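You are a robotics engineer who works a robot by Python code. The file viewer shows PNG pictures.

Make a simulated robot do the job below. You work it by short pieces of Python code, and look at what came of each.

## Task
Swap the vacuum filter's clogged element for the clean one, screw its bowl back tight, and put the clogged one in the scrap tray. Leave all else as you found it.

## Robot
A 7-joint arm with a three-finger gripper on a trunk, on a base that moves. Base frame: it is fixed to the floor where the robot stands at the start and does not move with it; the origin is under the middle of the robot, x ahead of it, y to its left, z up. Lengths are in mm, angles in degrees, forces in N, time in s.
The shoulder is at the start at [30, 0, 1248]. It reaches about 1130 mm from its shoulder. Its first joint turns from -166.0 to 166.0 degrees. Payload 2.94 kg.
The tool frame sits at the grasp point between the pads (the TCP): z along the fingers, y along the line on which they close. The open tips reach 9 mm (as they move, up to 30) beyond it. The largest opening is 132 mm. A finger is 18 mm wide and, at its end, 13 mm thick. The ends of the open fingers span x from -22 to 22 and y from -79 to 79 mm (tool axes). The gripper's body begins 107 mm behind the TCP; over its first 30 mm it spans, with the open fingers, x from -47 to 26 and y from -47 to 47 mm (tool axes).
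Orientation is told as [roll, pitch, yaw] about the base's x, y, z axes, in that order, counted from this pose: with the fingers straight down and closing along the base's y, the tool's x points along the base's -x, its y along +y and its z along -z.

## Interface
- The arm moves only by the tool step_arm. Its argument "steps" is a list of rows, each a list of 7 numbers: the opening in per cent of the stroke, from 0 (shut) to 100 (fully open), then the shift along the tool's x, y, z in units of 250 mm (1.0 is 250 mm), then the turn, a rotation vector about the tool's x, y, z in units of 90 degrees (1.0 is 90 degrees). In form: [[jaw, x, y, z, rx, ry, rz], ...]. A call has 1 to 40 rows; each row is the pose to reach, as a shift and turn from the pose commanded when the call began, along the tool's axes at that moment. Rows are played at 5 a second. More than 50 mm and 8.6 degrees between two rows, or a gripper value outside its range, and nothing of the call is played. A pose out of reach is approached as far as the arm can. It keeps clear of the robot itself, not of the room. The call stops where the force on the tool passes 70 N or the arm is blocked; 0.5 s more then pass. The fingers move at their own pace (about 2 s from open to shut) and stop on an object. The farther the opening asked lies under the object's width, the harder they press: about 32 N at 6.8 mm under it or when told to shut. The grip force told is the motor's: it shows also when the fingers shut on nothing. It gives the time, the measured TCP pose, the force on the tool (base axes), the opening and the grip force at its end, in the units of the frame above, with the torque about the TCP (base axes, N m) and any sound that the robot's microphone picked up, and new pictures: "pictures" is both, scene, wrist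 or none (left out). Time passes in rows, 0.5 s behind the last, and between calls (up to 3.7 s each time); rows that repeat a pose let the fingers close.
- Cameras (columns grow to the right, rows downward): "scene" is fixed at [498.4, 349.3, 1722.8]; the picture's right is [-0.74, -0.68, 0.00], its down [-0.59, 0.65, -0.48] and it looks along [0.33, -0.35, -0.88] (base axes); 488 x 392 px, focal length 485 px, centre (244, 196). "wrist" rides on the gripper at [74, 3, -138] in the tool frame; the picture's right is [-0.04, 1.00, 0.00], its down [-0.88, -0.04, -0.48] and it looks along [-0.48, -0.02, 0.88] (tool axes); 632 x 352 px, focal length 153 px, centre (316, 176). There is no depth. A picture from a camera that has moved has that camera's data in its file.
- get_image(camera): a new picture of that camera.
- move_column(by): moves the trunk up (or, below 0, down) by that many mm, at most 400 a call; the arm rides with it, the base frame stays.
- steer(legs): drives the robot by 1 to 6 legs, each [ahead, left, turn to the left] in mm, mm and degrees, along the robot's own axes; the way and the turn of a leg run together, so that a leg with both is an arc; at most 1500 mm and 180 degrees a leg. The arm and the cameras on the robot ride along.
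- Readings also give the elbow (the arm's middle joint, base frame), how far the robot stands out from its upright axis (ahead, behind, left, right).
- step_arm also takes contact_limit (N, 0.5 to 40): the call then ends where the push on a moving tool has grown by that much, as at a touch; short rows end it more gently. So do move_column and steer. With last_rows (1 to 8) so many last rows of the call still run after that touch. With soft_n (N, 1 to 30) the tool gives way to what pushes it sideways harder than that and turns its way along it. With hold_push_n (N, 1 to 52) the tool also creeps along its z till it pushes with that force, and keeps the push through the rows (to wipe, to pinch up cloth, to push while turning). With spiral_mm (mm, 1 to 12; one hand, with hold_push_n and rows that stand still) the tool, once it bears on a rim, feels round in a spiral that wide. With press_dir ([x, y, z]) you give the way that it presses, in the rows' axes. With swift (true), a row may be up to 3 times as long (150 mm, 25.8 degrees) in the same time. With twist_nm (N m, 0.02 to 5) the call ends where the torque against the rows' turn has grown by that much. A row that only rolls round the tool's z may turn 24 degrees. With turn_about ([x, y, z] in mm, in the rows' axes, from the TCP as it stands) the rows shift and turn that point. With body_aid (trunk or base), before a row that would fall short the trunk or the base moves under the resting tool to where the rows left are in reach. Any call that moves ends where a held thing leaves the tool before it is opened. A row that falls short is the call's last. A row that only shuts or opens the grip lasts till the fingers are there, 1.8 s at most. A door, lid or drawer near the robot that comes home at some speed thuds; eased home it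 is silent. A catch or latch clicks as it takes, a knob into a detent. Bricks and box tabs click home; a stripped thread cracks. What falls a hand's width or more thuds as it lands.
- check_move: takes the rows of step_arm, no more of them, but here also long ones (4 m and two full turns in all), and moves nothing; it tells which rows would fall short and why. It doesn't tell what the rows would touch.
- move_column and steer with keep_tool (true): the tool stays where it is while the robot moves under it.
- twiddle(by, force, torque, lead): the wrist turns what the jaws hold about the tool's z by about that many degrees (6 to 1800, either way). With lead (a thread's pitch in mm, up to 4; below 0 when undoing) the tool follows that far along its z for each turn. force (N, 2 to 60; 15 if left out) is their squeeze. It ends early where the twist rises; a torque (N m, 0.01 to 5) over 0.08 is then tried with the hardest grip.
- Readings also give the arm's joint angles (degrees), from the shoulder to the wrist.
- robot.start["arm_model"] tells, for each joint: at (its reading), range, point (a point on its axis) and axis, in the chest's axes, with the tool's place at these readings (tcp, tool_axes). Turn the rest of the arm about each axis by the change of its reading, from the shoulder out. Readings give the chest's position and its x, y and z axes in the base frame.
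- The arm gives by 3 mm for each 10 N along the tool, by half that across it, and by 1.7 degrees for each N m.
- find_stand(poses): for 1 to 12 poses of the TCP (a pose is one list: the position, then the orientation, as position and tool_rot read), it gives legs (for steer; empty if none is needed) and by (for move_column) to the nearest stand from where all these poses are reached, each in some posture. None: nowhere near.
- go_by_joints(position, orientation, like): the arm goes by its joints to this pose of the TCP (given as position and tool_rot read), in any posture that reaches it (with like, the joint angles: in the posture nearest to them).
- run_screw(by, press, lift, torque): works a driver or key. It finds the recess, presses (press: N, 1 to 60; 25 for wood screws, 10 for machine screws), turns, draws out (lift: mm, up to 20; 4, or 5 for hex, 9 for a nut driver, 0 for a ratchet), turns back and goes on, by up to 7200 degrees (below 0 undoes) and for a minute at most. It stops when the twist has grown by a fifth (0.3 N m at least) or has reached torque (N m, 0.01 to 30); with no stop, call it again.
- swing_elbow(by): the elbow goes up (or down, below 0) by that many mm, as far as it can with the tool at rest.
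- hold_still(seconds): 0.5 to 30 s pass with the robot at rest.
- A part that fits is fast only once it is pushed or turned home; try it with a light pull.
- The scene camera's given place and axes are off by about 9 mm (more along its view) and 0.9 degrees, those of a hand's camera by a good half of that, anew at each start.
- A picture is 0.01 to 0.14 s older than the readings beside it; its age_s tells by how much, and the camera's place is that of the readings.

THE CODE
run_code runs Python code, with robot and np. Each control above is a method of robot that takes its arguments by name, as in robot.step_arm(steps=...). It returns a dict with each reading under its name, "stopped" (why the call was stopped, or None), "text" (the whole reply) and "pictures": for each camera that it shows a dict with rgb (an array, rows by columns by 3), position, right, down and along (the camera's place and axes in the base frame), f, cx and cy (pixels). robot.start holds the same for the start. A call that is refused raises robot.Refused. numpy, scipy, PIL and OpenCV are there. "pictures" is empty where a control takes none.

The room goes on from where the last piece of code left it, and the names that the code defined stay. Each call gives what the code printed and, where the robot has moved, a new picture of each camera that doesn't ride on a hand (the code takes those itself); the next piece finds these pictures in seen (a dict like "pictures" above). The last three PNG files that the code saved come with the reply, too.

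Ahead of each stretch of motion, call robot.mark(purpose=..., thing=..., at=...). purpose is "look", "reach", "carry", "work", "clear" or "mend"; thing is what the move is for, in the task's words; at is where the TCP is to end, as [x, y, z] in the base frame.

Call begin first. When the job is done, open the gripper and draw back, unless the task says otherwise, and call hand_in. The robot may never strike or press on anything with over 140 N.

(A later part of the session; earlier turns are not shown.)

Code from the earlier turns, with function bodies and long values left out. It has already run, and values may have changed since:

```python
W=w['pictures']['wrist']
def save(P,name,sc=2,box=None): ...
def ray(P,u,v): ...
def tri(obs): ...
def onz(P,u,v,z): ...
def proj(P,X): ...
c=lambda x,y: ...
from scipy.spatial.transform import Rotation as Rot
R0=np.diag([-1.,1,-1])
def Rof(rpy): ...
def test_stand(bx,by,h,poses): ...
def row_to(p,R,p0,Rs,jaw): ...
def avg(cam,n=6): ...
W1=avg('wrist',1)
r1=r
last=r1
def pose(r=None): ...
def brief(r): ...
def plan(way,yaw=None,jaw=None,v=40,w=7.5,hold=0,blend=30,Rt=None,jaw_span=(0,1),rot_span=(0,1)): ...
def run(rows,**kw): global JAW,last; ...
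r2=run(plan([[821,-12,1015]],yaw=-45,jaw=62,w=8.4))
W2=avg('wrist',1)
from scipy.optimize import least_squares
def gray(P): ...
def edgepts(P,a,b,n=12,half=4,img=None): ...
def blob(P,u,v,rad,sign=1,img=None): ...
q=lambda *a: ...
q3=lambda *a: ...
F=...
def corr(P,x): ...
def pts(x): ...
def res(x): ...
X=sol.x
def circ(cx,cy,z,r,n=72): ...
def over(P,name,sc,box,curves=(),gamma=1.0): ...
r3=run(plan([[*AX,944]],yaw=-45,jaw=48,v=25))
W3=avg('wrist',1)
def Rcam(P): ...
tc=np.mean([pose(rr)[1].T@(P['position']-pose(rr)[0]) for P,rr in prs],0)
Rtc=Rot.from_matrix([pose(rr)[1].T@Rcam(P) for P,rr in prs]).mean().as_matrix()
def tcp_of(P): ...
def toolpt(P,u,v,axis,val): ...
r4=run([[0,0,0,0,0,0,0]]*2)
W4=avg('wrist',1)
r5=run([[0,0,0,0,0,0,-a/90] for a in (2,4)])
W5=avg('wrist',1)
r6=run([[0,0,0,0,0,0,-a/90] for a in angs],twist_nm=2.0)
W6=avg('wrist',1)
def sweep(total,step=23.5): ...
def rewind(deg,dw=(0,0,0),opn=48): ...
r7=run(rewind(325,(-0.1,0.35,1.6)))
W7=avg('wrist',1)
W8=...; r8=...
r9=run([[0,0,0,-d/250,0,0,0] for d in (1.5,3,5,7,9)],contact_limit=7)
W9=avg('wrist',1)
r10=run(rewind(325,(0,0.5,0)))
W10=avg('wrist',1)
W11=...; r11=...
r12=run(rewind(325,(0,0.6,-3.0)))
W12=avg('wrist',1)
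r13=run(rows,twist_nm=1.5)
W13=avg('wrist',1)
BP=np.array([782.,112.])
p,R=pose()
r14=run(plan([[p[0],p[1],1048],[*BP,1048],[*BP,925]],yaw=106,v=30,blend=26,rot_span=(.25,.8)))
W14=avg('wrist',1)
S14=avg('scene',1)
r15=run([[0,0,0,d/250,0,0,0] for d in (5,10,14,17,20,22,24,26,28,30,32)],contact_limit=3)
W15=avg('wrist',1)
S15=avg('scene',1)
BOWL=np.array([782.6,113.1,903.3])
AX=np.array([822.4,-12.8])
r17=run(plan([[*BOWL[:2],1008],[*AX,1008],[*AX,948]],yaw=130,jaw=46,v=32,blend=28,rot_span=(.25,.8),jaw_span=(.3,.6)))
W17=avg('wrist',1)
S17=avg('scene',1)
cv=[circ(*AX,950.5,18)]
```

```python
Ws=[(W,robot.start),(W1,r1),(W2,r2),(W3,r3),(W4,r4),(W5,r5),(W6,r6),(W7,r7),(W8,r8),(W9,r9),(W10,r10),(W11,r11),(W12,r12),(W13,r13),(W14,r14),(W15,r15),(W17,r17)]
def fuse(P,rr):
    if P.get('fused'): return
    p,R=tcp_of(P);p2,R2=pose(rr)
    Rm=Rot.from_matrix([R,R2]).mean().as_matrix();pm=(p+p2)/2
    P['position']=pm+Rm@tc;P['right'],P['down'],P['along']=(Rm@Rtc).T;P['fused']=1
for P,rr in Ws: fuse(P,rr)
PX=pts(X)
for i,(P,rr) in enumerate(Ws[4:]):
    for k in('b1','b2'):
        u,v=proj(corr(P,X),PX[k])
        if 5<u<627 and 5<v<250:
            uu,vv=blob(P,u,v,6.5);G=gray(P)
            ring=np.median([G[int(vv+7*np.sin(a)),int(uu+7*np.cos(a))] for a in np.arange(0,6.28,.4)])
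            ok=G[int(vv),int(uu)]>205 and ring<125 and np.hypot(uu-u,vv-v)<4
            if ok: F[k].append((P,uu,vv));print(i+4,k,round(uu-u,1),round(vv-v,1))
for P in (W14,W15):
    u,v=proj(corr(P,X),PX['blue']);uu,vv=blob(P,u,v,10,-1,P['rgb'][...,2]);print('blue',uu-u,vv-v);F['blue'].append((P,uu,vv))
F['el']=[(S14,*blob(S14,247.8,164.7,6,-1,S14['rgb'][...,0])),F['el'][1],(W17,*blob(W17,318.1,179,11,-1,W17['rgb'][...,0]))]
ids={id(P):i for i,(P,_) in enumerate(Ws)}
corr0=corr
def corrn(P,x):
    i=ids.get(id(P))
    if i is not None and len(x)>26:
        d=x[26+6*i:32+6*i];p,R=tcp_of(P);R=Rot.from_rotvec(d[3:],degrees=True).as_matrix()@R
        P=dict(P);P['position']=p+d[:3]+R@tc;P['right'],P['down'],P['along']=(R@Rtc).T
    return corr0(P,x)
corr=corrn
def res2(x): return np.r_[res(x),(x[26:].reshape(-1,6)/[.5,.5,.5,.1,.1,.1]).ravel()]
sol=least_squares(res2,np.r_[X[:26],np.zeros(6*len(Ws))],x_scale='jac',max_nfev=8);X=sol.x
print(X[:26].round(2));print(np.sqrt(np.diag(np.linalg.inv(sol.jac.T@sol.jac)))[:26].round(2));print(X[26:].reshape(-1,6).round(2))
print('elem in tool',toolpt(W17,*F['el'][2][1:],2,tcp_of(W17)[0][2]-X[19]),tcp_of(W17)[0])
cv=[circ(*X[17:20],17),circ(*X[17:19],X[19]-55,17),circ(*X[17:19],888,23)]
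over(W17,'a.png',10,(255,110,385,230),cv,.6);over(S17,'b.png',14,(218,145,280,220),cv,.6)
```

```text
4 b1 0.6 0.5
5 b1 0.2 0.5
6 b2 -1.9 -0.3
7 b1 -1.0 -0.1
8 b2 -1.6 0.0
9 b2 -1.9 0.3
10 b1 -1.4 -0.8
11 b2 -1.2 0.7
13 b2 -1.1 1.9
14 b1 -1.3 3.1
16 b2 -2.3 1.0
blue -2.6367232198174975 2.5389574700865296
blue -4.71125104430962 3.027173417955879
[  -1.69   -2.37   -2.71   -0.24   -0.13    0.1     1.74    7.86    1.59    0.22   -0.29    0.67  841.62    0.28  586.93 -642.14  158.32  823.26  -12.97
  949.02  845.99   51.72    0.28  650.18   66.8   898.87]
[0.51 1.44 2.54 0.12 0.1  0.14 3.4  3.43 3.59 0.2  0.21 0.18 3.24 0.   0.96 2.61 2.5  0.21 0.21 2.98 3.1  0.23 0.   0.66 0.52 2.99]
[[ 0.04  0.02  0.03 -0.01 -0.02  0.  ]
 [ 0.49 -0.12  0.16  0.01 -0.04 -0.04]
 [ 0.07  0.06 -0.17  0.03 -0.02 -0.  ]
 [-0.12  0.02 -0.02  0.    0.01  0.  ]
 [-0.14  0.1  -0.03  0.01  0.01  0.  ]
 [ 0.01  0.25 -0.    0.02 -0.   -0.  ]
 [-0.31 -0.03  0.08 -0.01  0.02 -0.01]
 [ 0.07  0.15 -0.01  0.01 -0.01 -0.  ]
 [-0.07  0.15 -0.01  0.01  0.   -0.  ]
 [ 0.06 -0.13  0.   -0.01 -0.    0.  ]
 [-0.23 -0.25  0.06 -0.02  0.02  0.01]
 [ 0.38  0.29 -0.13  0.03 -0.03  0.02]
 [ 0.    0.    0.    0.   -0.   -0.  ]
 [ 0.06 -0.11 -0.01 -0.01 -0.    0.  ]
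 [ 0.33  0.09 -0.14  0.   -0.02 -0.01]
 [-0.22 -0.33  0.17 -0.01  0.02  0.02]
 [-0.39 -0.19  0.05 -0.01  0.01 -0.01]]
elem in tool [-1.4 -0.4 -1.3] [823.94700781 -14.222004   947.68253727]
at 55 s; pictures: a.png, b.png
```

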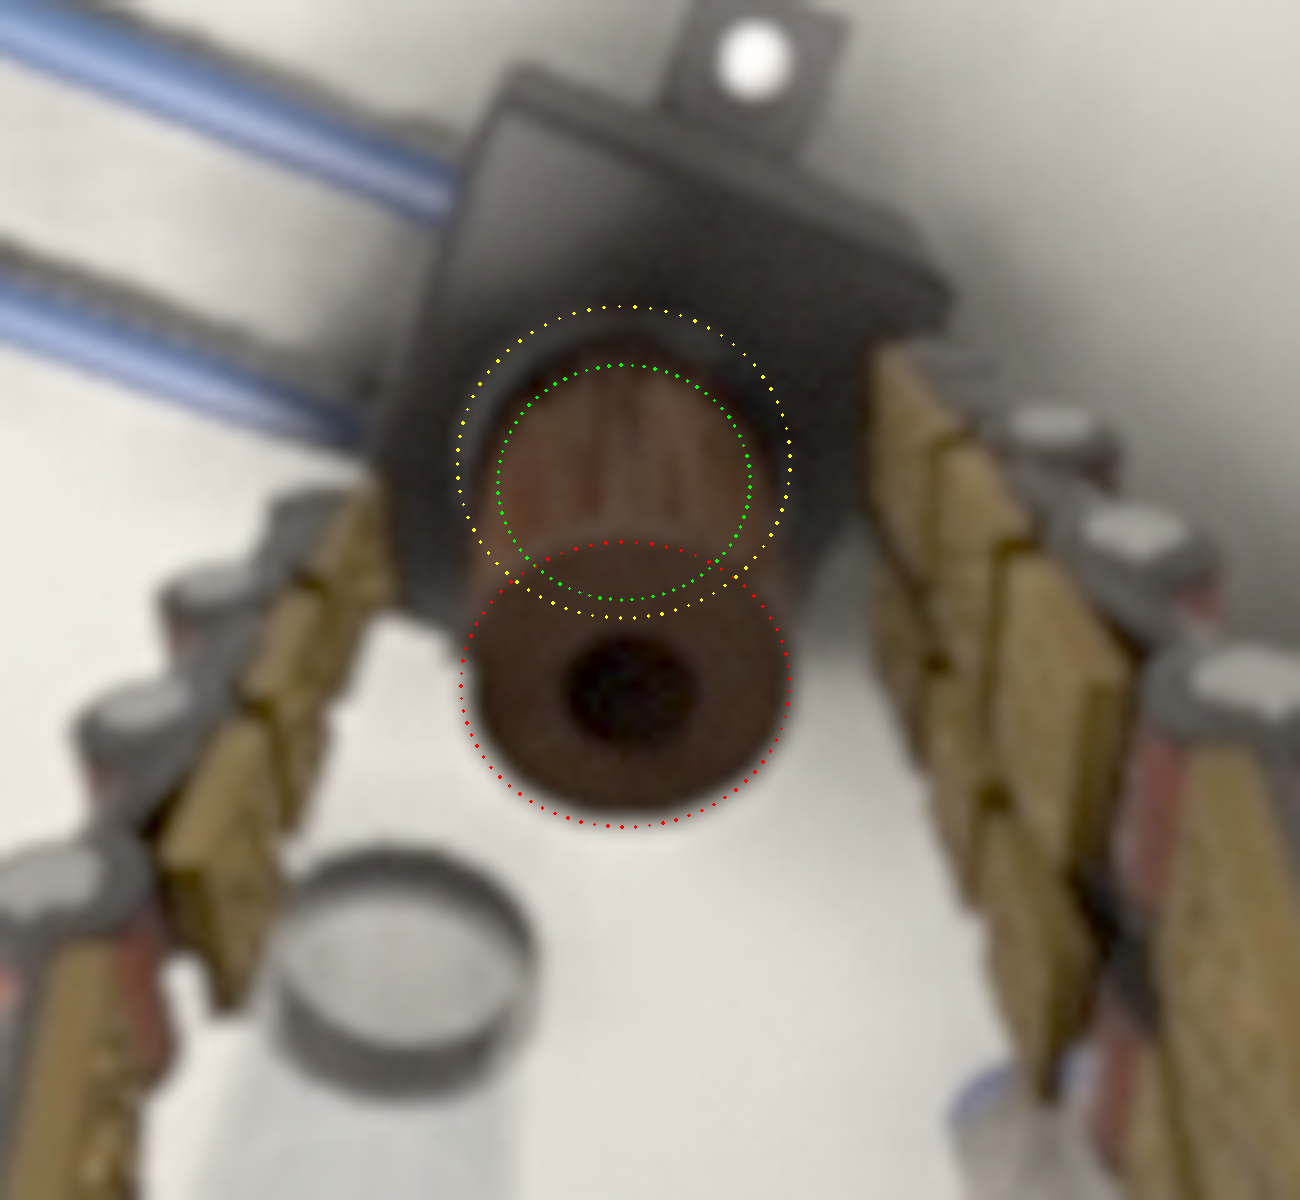

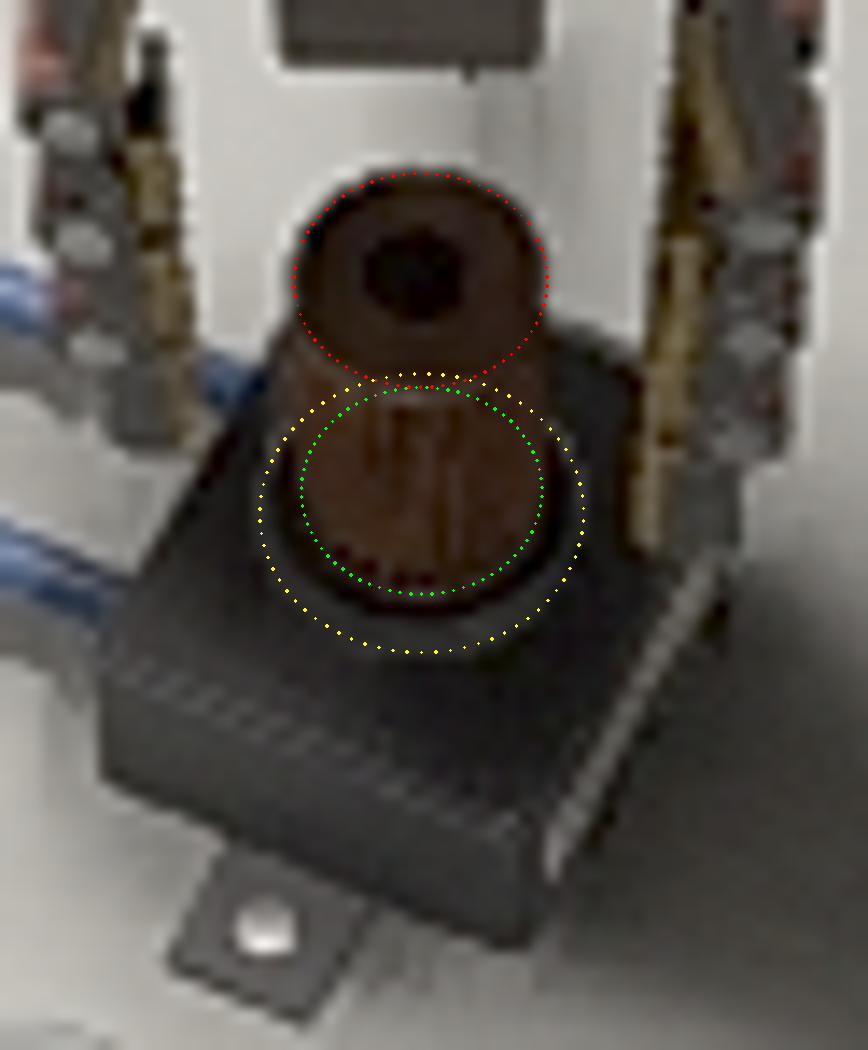

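```python
r18=run([[40,-1.5/250,0,1/250,0,0,0],[0,-1.5/250,0,1/250,0,0,0]])
def snap():
    Pw=avg('wrist',1);fuse(Pw,last);Ps=avg('scene',1);p,R=tcp_of(Pw);last['position']=list(p);print('tcp',p.round(1));return Pw,Ps
W18,S18=snap()
over(W18,'a.png',10,(255,110,385,230),cv[:1],.6)
```

```text
t 56.5 pos [821.5, -13.6, 946.5] rot [-0.2, -0.2, 130.4] F [0.4, -0.5, -0.7] M [0.0, -0.02, 0.02] grip 34.6 30.7 q [19.0, 25.5, 33.9, 84.3, 0.5, 35.9, -123.7] stopped None
    joints allow a turn about the tool's z of: [290.0, -50.0]
tcp [822.1 -12.9 946.8]
at 57 s; pictures: scene, a.png
```

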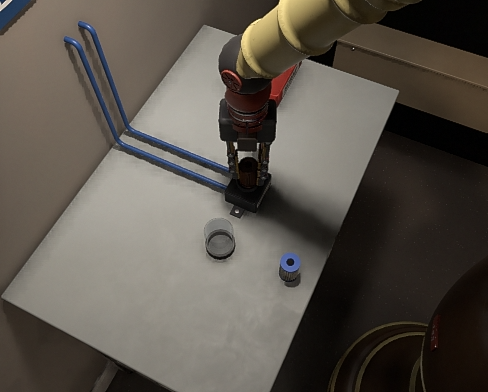

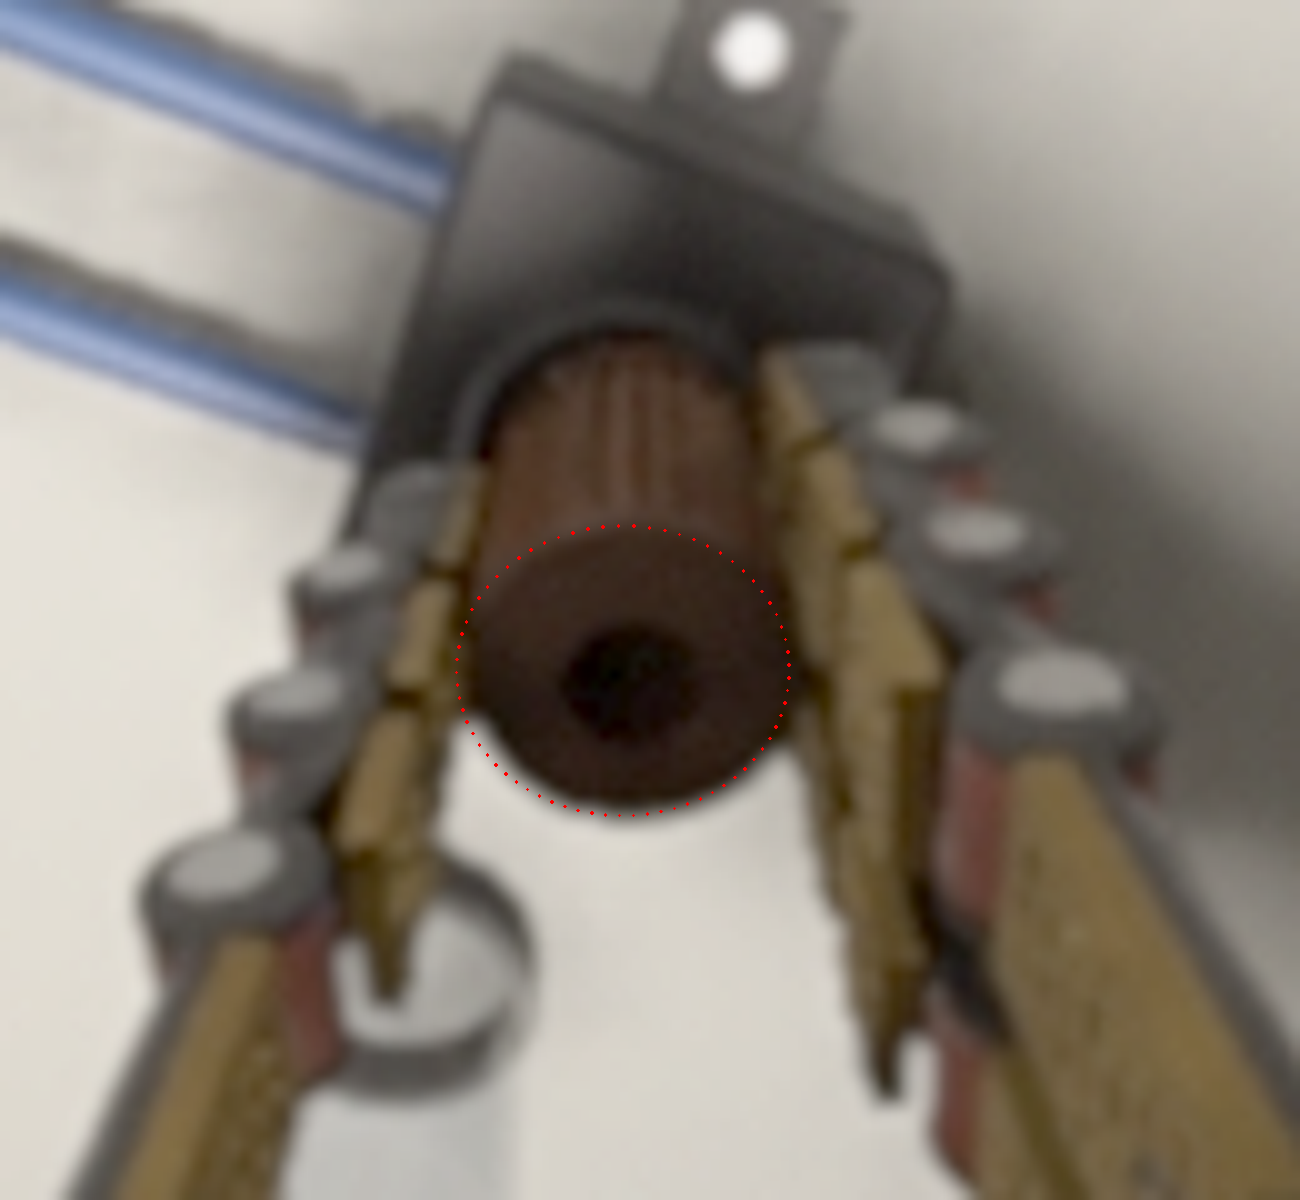

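```python
robot.mark(purpose='work',thing="clogged element",at=[822.3,-12.9,1010])
r19=run([[0,0,0,-d/250,0,0,0] for d in (1.5,3.5)])
W19,S19=snap()
r20=run([[0,0,0,-d/250,0,0,0] for d in (3,7,12,17,22,27)],contact_limit=30)
W20,S20=snap()
over(W20,'a.png',8,(255,110,385,230),[],.6);over(S20,'b.png',10,(200,125,300,225),[],.6)
```

```text
t 57.2 pos [822.5, -13.0, 949.9] rot [-0.2, -0.1, 130.4] F [1.8, -0.2, -0.6] M [-0.02, -0.09, -0.01] grip 34.6 31.5 q [18.9, 25.2, 33.8, 84.6, 0.4, 35.9, -123.6] stopped None
    joints allow a turn about the tool's z of: [290.0, -50.0]
tcp [822.6 -12.3 949.2]
t 58.8 pos [822.3, -12.5, 978.0] rot [0.0, -0.3, 130.3] F [0.3, 0.2, -0.8] M [-0.01, 0.01, -0.03] grip 34.6 31.8 q [19.0, 23.1, 32.7, 85.3, 0.4, 38.6, -123.6] stopped None
    joints allow a turn about the tool's z of: [290.0, -50.0]
tcp [821.2 -12.5 977.5]
at 59 s; pictures: scene, a.png, b.png
```

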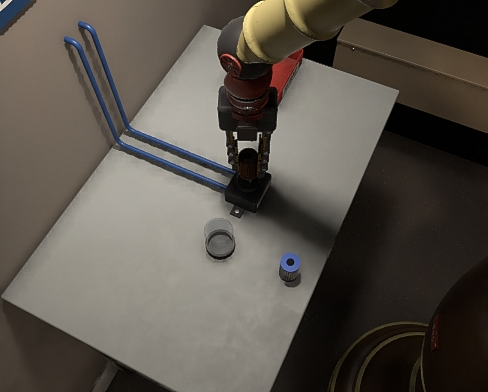

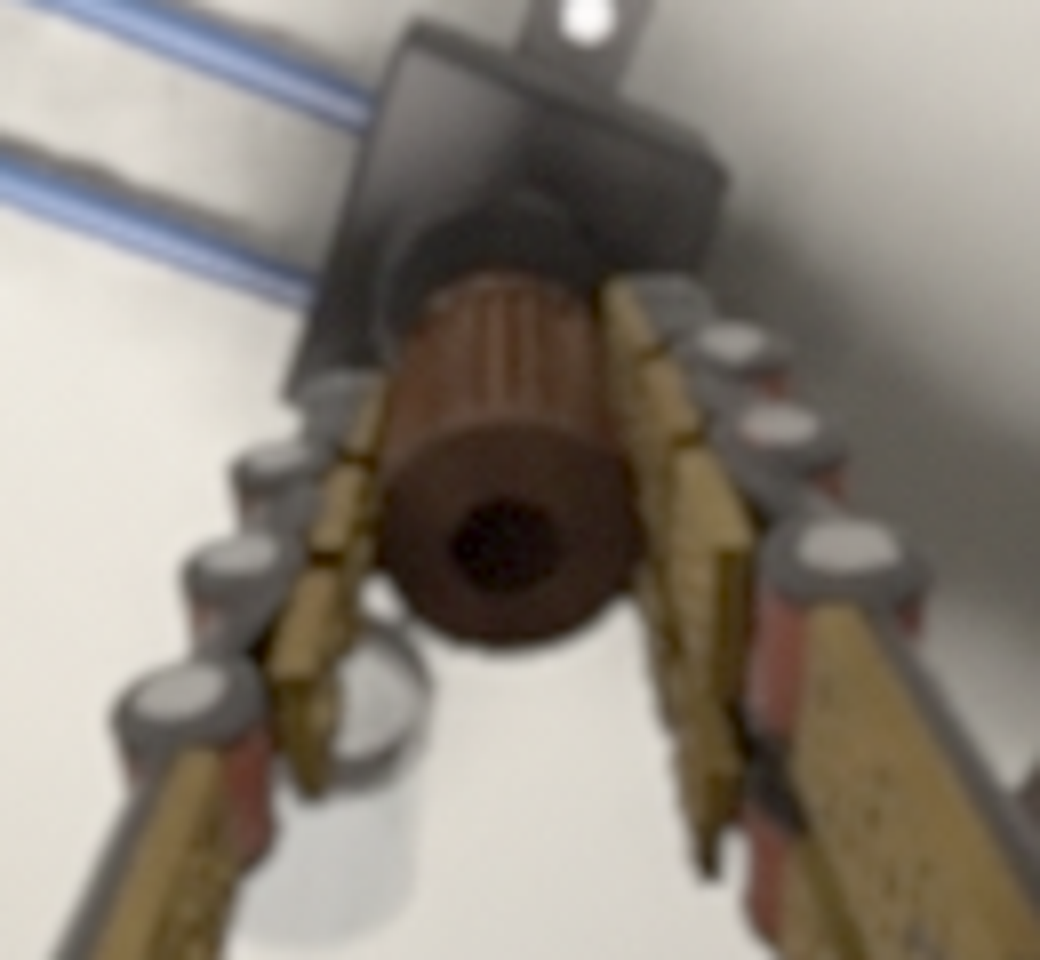

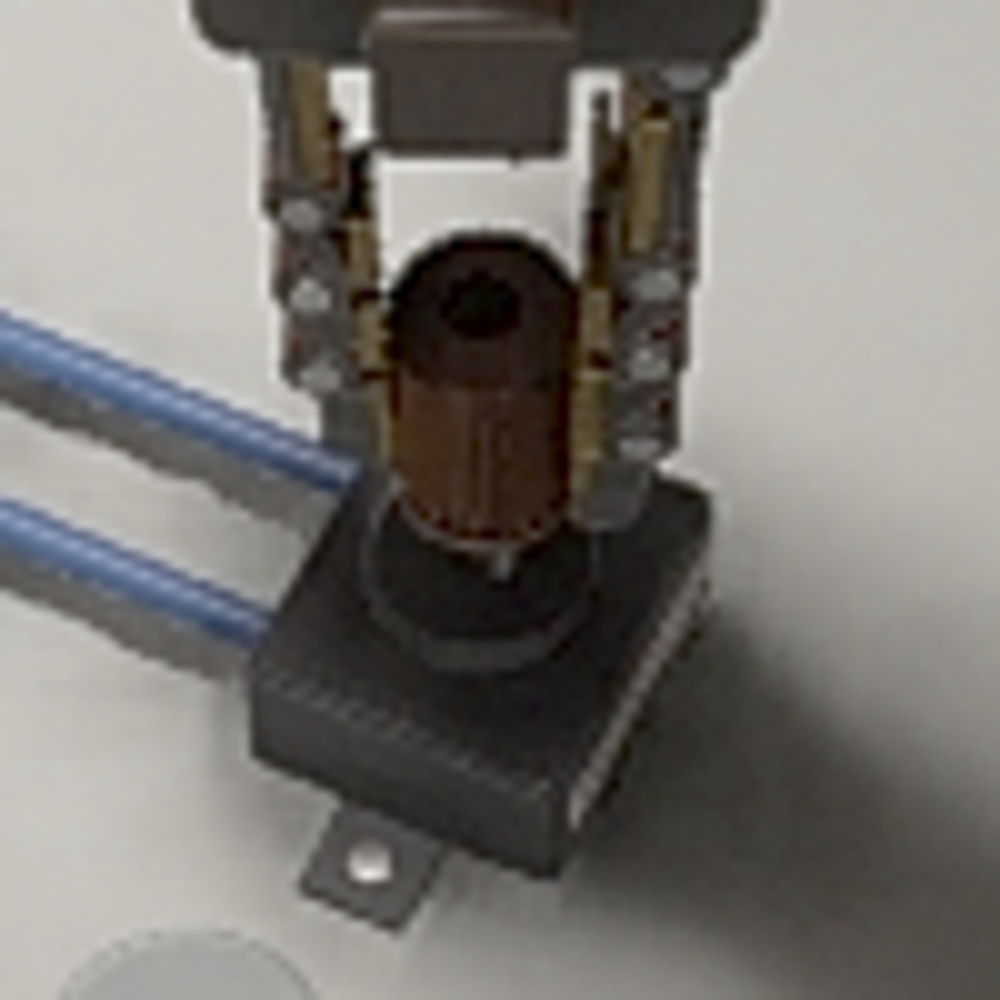

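```python
OP=np.array([718.,-42.])
robot.mark(purpose='carry',thing="clogged element",at=[*OP,897])
p,R=pose()
r21=run(plan([[p[0],p[1],1030],[*OP,1010],[*OP,914]],yaw=130,v=32,blend=24))
W21,S21=snap()
r22=run([[0,0,0,d/250,0,0,0] for d in (5,9,12,14,16,18,20,22,24,26)],contact_limit=3)
W22,S22=snap()
save(W21,'w.png',2.5);over(S22,'b.png',9,(205,135,335,285),[],.7)
```

```text
t 61.1 pos [720.0, -41.1, 912.1] rot [0.0, 0.2, 129.8] F [-0.3, -0.1, -0.3] M [-0.01, 0.02, -0.01] grip 34.6 31.4 q [20.5, 16.6, 41.6, 97.6, -0.3, 23.7, -124.0] stopped None
    joints allow a turn about the tool's z of: [290.0, -40.0]
tcp [719.7 -40.8 912.6]
t 63.2 pos [719.1, -41.4, 897.5] rot [0.1, 0.2, 129.8] F [-0.7, 0.9, -0.2] M [0.02, -0.03, 0.02] grip 34.6 31.5 q [20.6, 18.3, 42.4, 96.7, -0.3, 22.3, -124.2] stopped stopped in row 8: the force on the tool changed by as much as was asked; the commanded pose now lies on the row's line, as far along as the tool got
    joints allow a turn about the tool's z of: [290.0, -40.0]
    stopped in row 8: the force on the tool changed by as much as was asked; the commanded pose now lies on the row's line, as far along as the tool got
tcp [719.8 -41.7 896.3]
at 63 s; pictures: scene, w.png, b.png
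```

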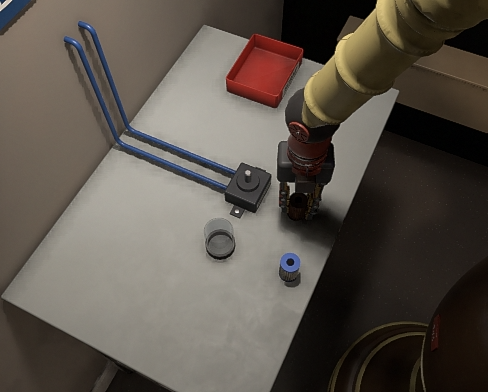

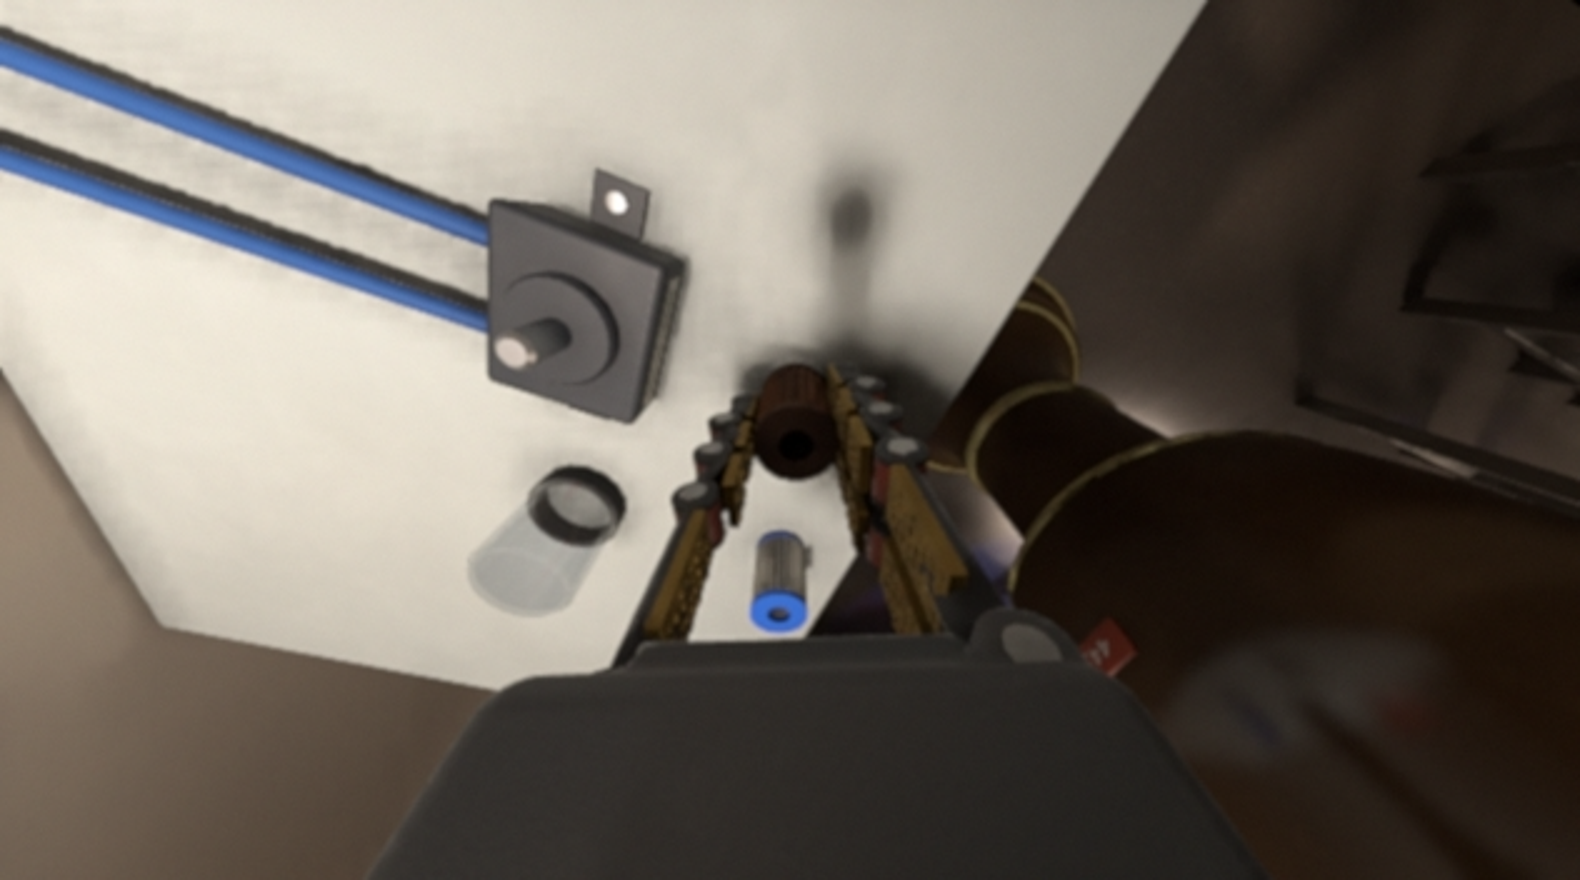

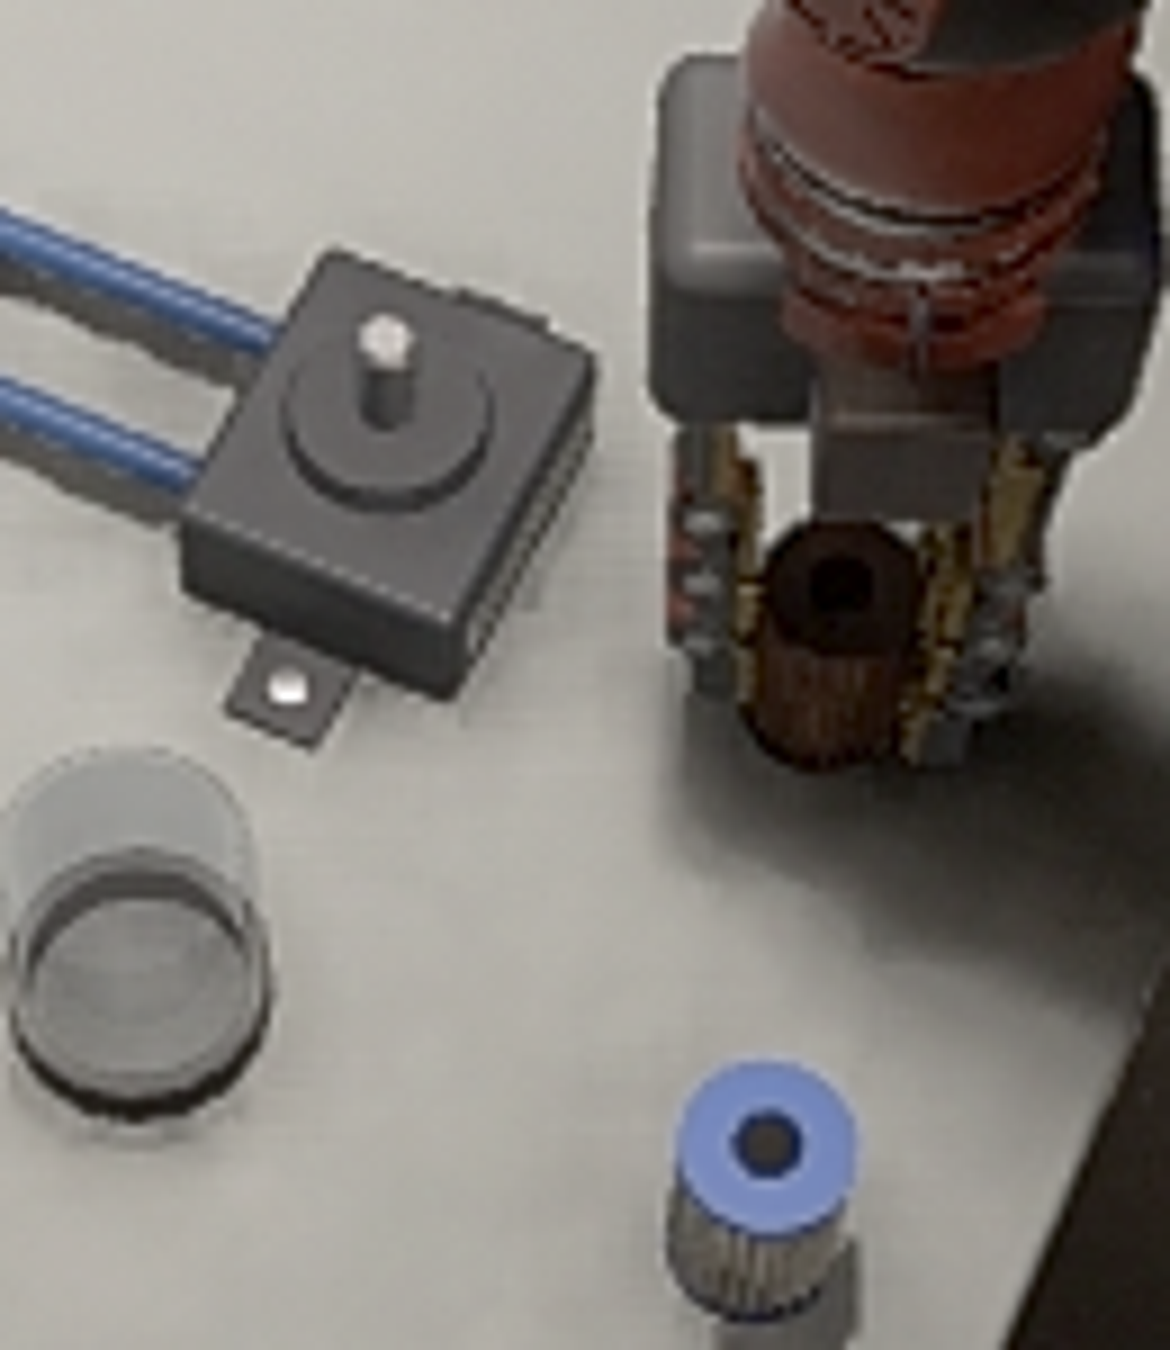

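```python
OLD=np.array([719.6,-41.4,896.6])
sp=tri([(corr(S22,X),*blob(S22,205+385/9,135+338/9,4)),(corr(W21,X),*blob(W21,512/2.5,351/2.5,8))]);print('spigot top',sp)
print('blue',onz(corr(W21,X),779/2.5,614/2.5,X[25]))
BL=X[23:25].copy()
robot.mark(purpose='clear',thing="clogged element",at=[*OLD])
run([[42,0,0,0,0,0,0]])
last['position']=list(OLD)
robot.mark(purpose='reach',thing="clean element",at=[*BL,896.6])
r23=run(plan([[*OLD[:2],962],[*BL,962],[*BL,897.5]],yaw=130,jaw=42,v=30,blend=26))
W23,S23=snap()
h18=blob(W18,318,178,11,-1,W18['rgb'][...,0]);h23=blob(W23,318,178,12,-1,W23['rgb'][...,2])
print(h18,h23,toolpt(W18,*h18,2,-2.3),toolpt(W23,*h23,2,last['position'][2]-X[25]))
over(W23,'a.png',10,(255,110,385,230),[circ(*BL,X[25],17)],.6);over(S23,'b.png',9,(235,185,345,300),[],.7)
```

```text
spigot top (array([823.5, -13.3, 920.3]), [0.6, 0.6])
blue [651.37461924  64.29570589 898.87498413]
t 64.1 pos [718.4, -42.0, 896.3] rot [0.1, 0.2, 129.8] F [0.7, -0.7, -0.1] M [-0.02, 0.02, 0.02] grip 55.7 0.0 q [20.6, 18.4, 42.4, 96.6, -0.3, 22.3, -124.1] stopped None
    mean force: [-0.04, -0.12, 0.14]
    joints allow a turn about the tool's z of: [290.0, -40.0]
t 67.2 pos [650.1, 65.7, 895.4] rot [-0.4, -0.1, 130.2] F [0.7, 0.5, 0.4] M [0.03, -0.05, 0.02] grip 55.7 0.0 q [6.1, 13.9, 45.1, 102.4, 0.9, 18.0, -111.2] stopped None
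    joints allow a turn about the tool's z of: [280.0, -60.0]
tcp [650.5  65.8 895.3]
(np.float64(317.36641697877656), np.float64(178.42134831460675)) (np.float64(318.59156626506024), np.float64(183.16107909900472)) [ 0.2 -0.8 -2.3] [-4.8  0.2 -3.5]
at 67 s; pictures: scene, a.png, b.png
```

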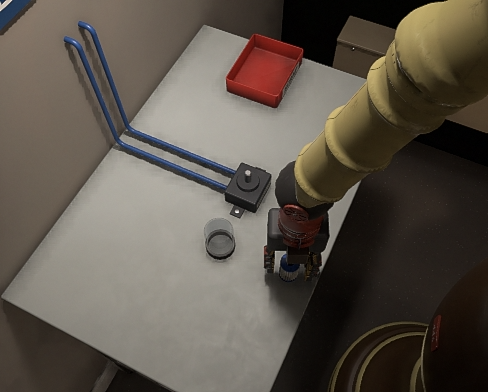

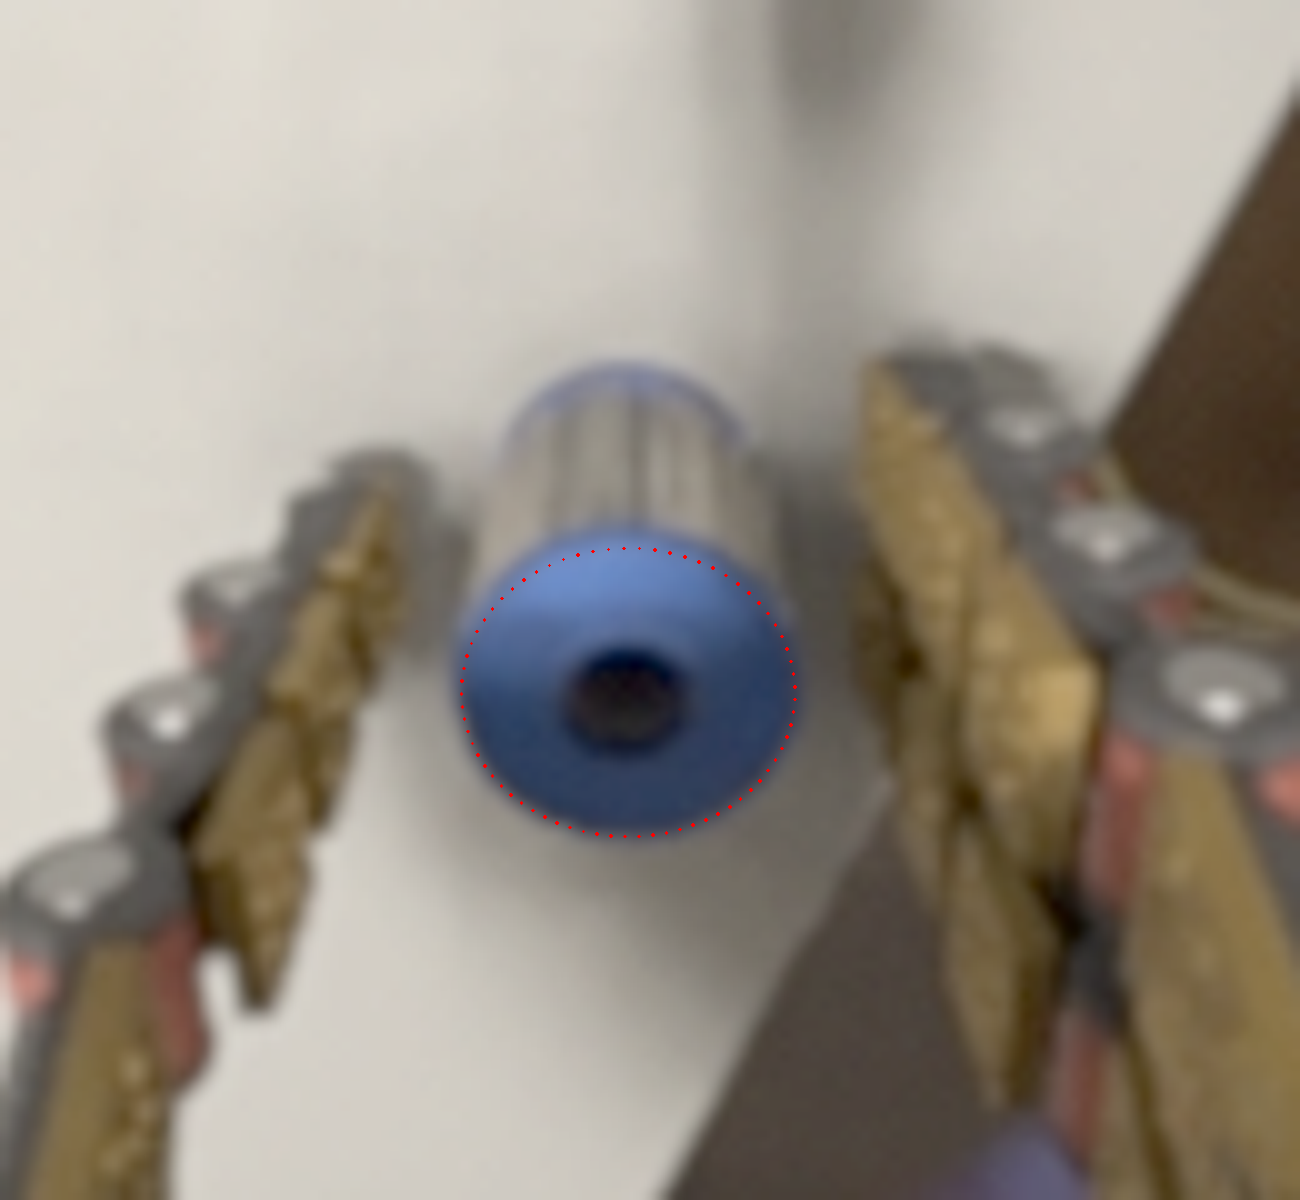

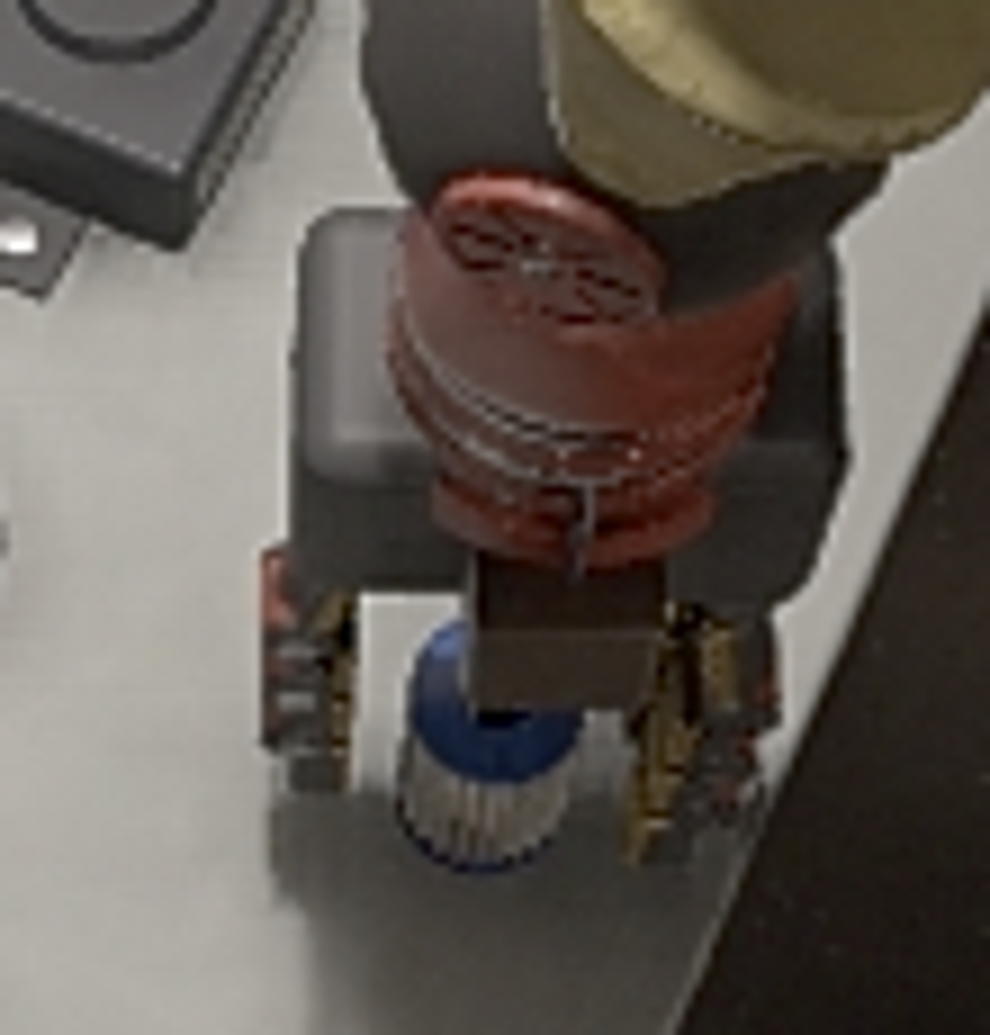

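```python
d=[-1.2/250,-0.2/250,-1.2/250]
r24=run([[36,*d,0,0,0],[0,*d,0,0,0]])
W24,S24=snap()
over(W24,'a.png',10,(275,130,365,210),[],.6);over(W22,'b.png',10,(275,130,365,210),[],.5)
```

```text
t 68.3 pos [650.1, 66.3, 898.1] rot [-0.3, 0.0, 130.3] F [0.4, 0.6, 1.5] M [-0.02, -0.03, -0.02] grip 34.5 31.6 q [5.9, 13.6, 44.9, 102.6, 0.4, 18.4, -110.6] stopped None
    joints allow a turn about the tool's z of: [280.0, -60.0]
tcp [650.1  66.2 898.3]
at 68 s; pictures: scene, a.png, b.png
```

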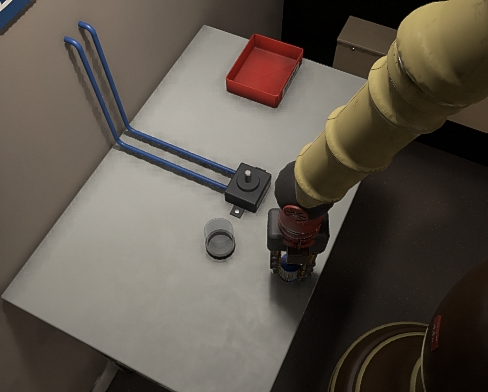

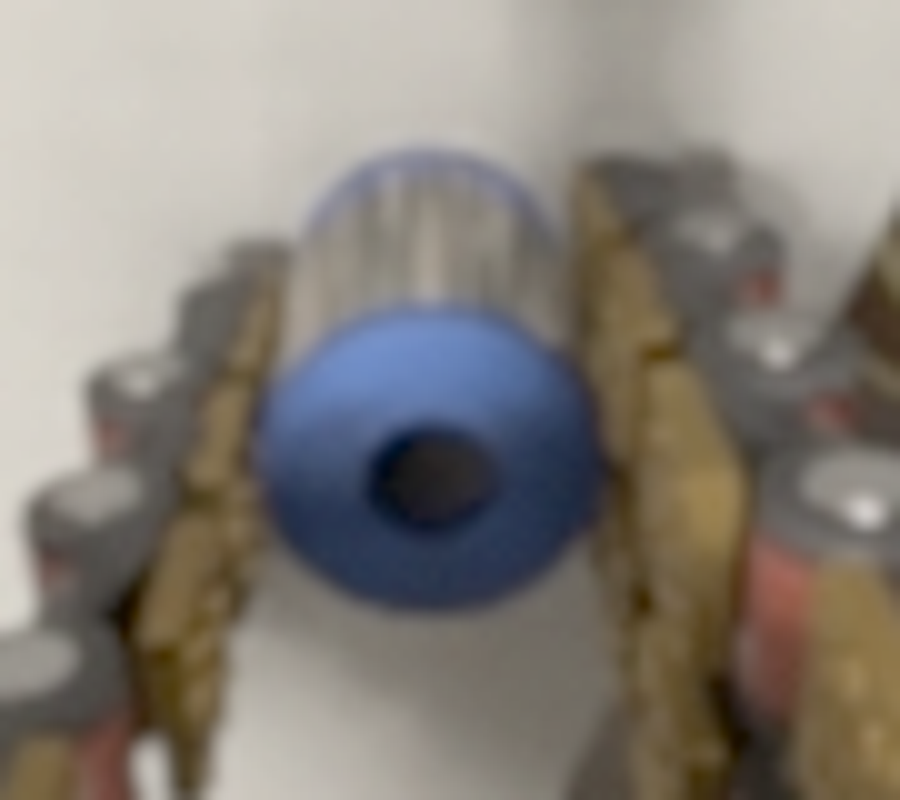

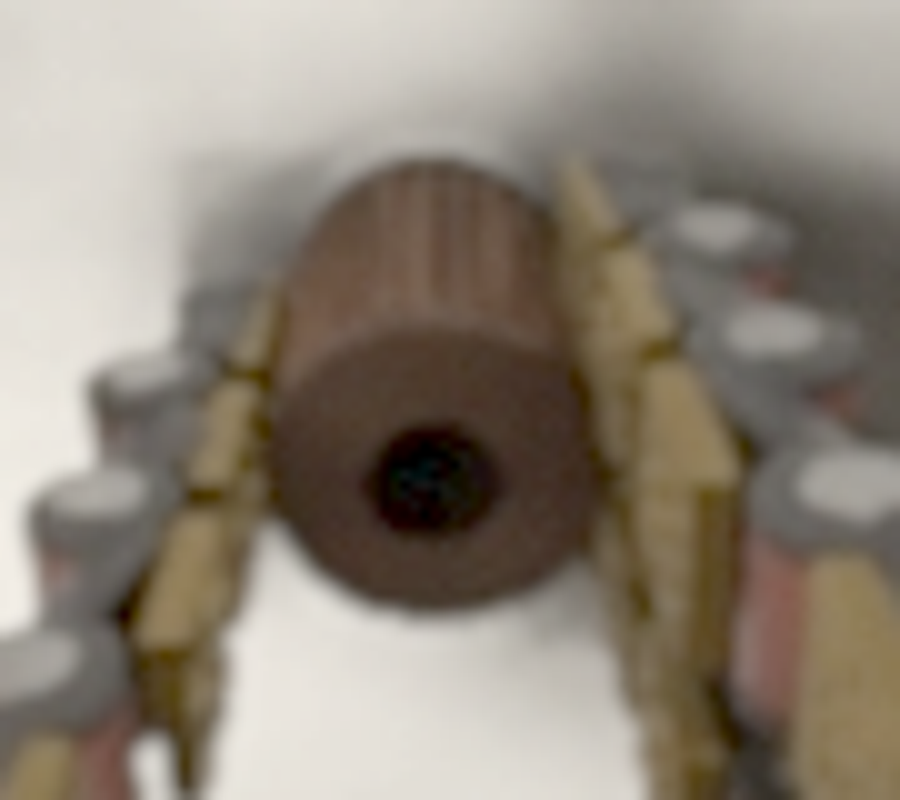

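```python
AX=np.array([822.7,-12.8])
robot.mark(purpose='carry',thing="clean element",at=[*AX,947])
p,R=pose()
r25=run(plan([[p[0],p[1],965],[720,35,1015],[*AX,1018],[*AX,987]],yaw=130.3,v=32,blend=40))
W25,S25=snap()
PX=pts(X)
def vis_tcp(P,keys=('b1','b2')):
    out=[]
    for k in keys:
        Q=corr0(P,X);u,v=proj(Q,PX[k]);uu,vv=blob(P,u,v,6.5)
        if gray(P)[int(vv),int(uu)]>205 and np.hypot(uu-u,vv-v)<3.5:
            out.append((k,(tcp_of(P)[0]+PX[k]-onz(Q,uu,vv,PX[k][2])).round(2)))
    return out
for P in (W18,W19,W20,W25): print(vis_tcp(P,['b2']),Rot.from_matrix(tcp_of(P)[1]@R0).as_euler('xyz',degrees=True).round(2))
z=last['position'][2]
cv=[circ(*X[17:19],z+1.5,17),circ(*X[17:19],z-55.5,17.5),circ(*X[17:19],891.5,22)]
over(W25,'a.png',10,(270,100,370,205),cv,.6);over(S25,'b.png',14,(218,135,280,215),cv,.6)
z=977.5
cv=[circ(*X[17:19],z+2.3,17),circ(*X[17:19],z-55,17.5),circ(*X[17:19],891.5,22)]
over(S20,'c.png',14,(218,135,280,215),cv,.6)
```

```text
t 72.1 pos [819.2, -14.3, 987.1] rot [0.0, 0.0, 130.2] F [-0.2, 0.3, 0.5] M [-0.01, -0.03, 0.02] grip 34.5 32.3 q [18.9, 21.9, 32.7, 85.8, 0.0, 39.3, -123.2] stopped None
    joints allow a turn about the tool's z of: [290.0, -50.0]
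tcp [819.1 -13.1 987.4]
[('b2', array([822.37, -13.54, 946.84]))] [ -0.23  -0.16 130.37]
[('b2', array([822.09, -12.71, 949.18]))] [ -0.29   0.02 130.36]
[('b2', array([821.82, -12.93, 977.46]))] [ -0.05  -0.23 130.3 ]
[('b2', array([819.54, -13.65, 987.39]))] [ -0.04   0.05 130.22]
at 72 s; pictures: scene, a.png, b.png, c.png
```

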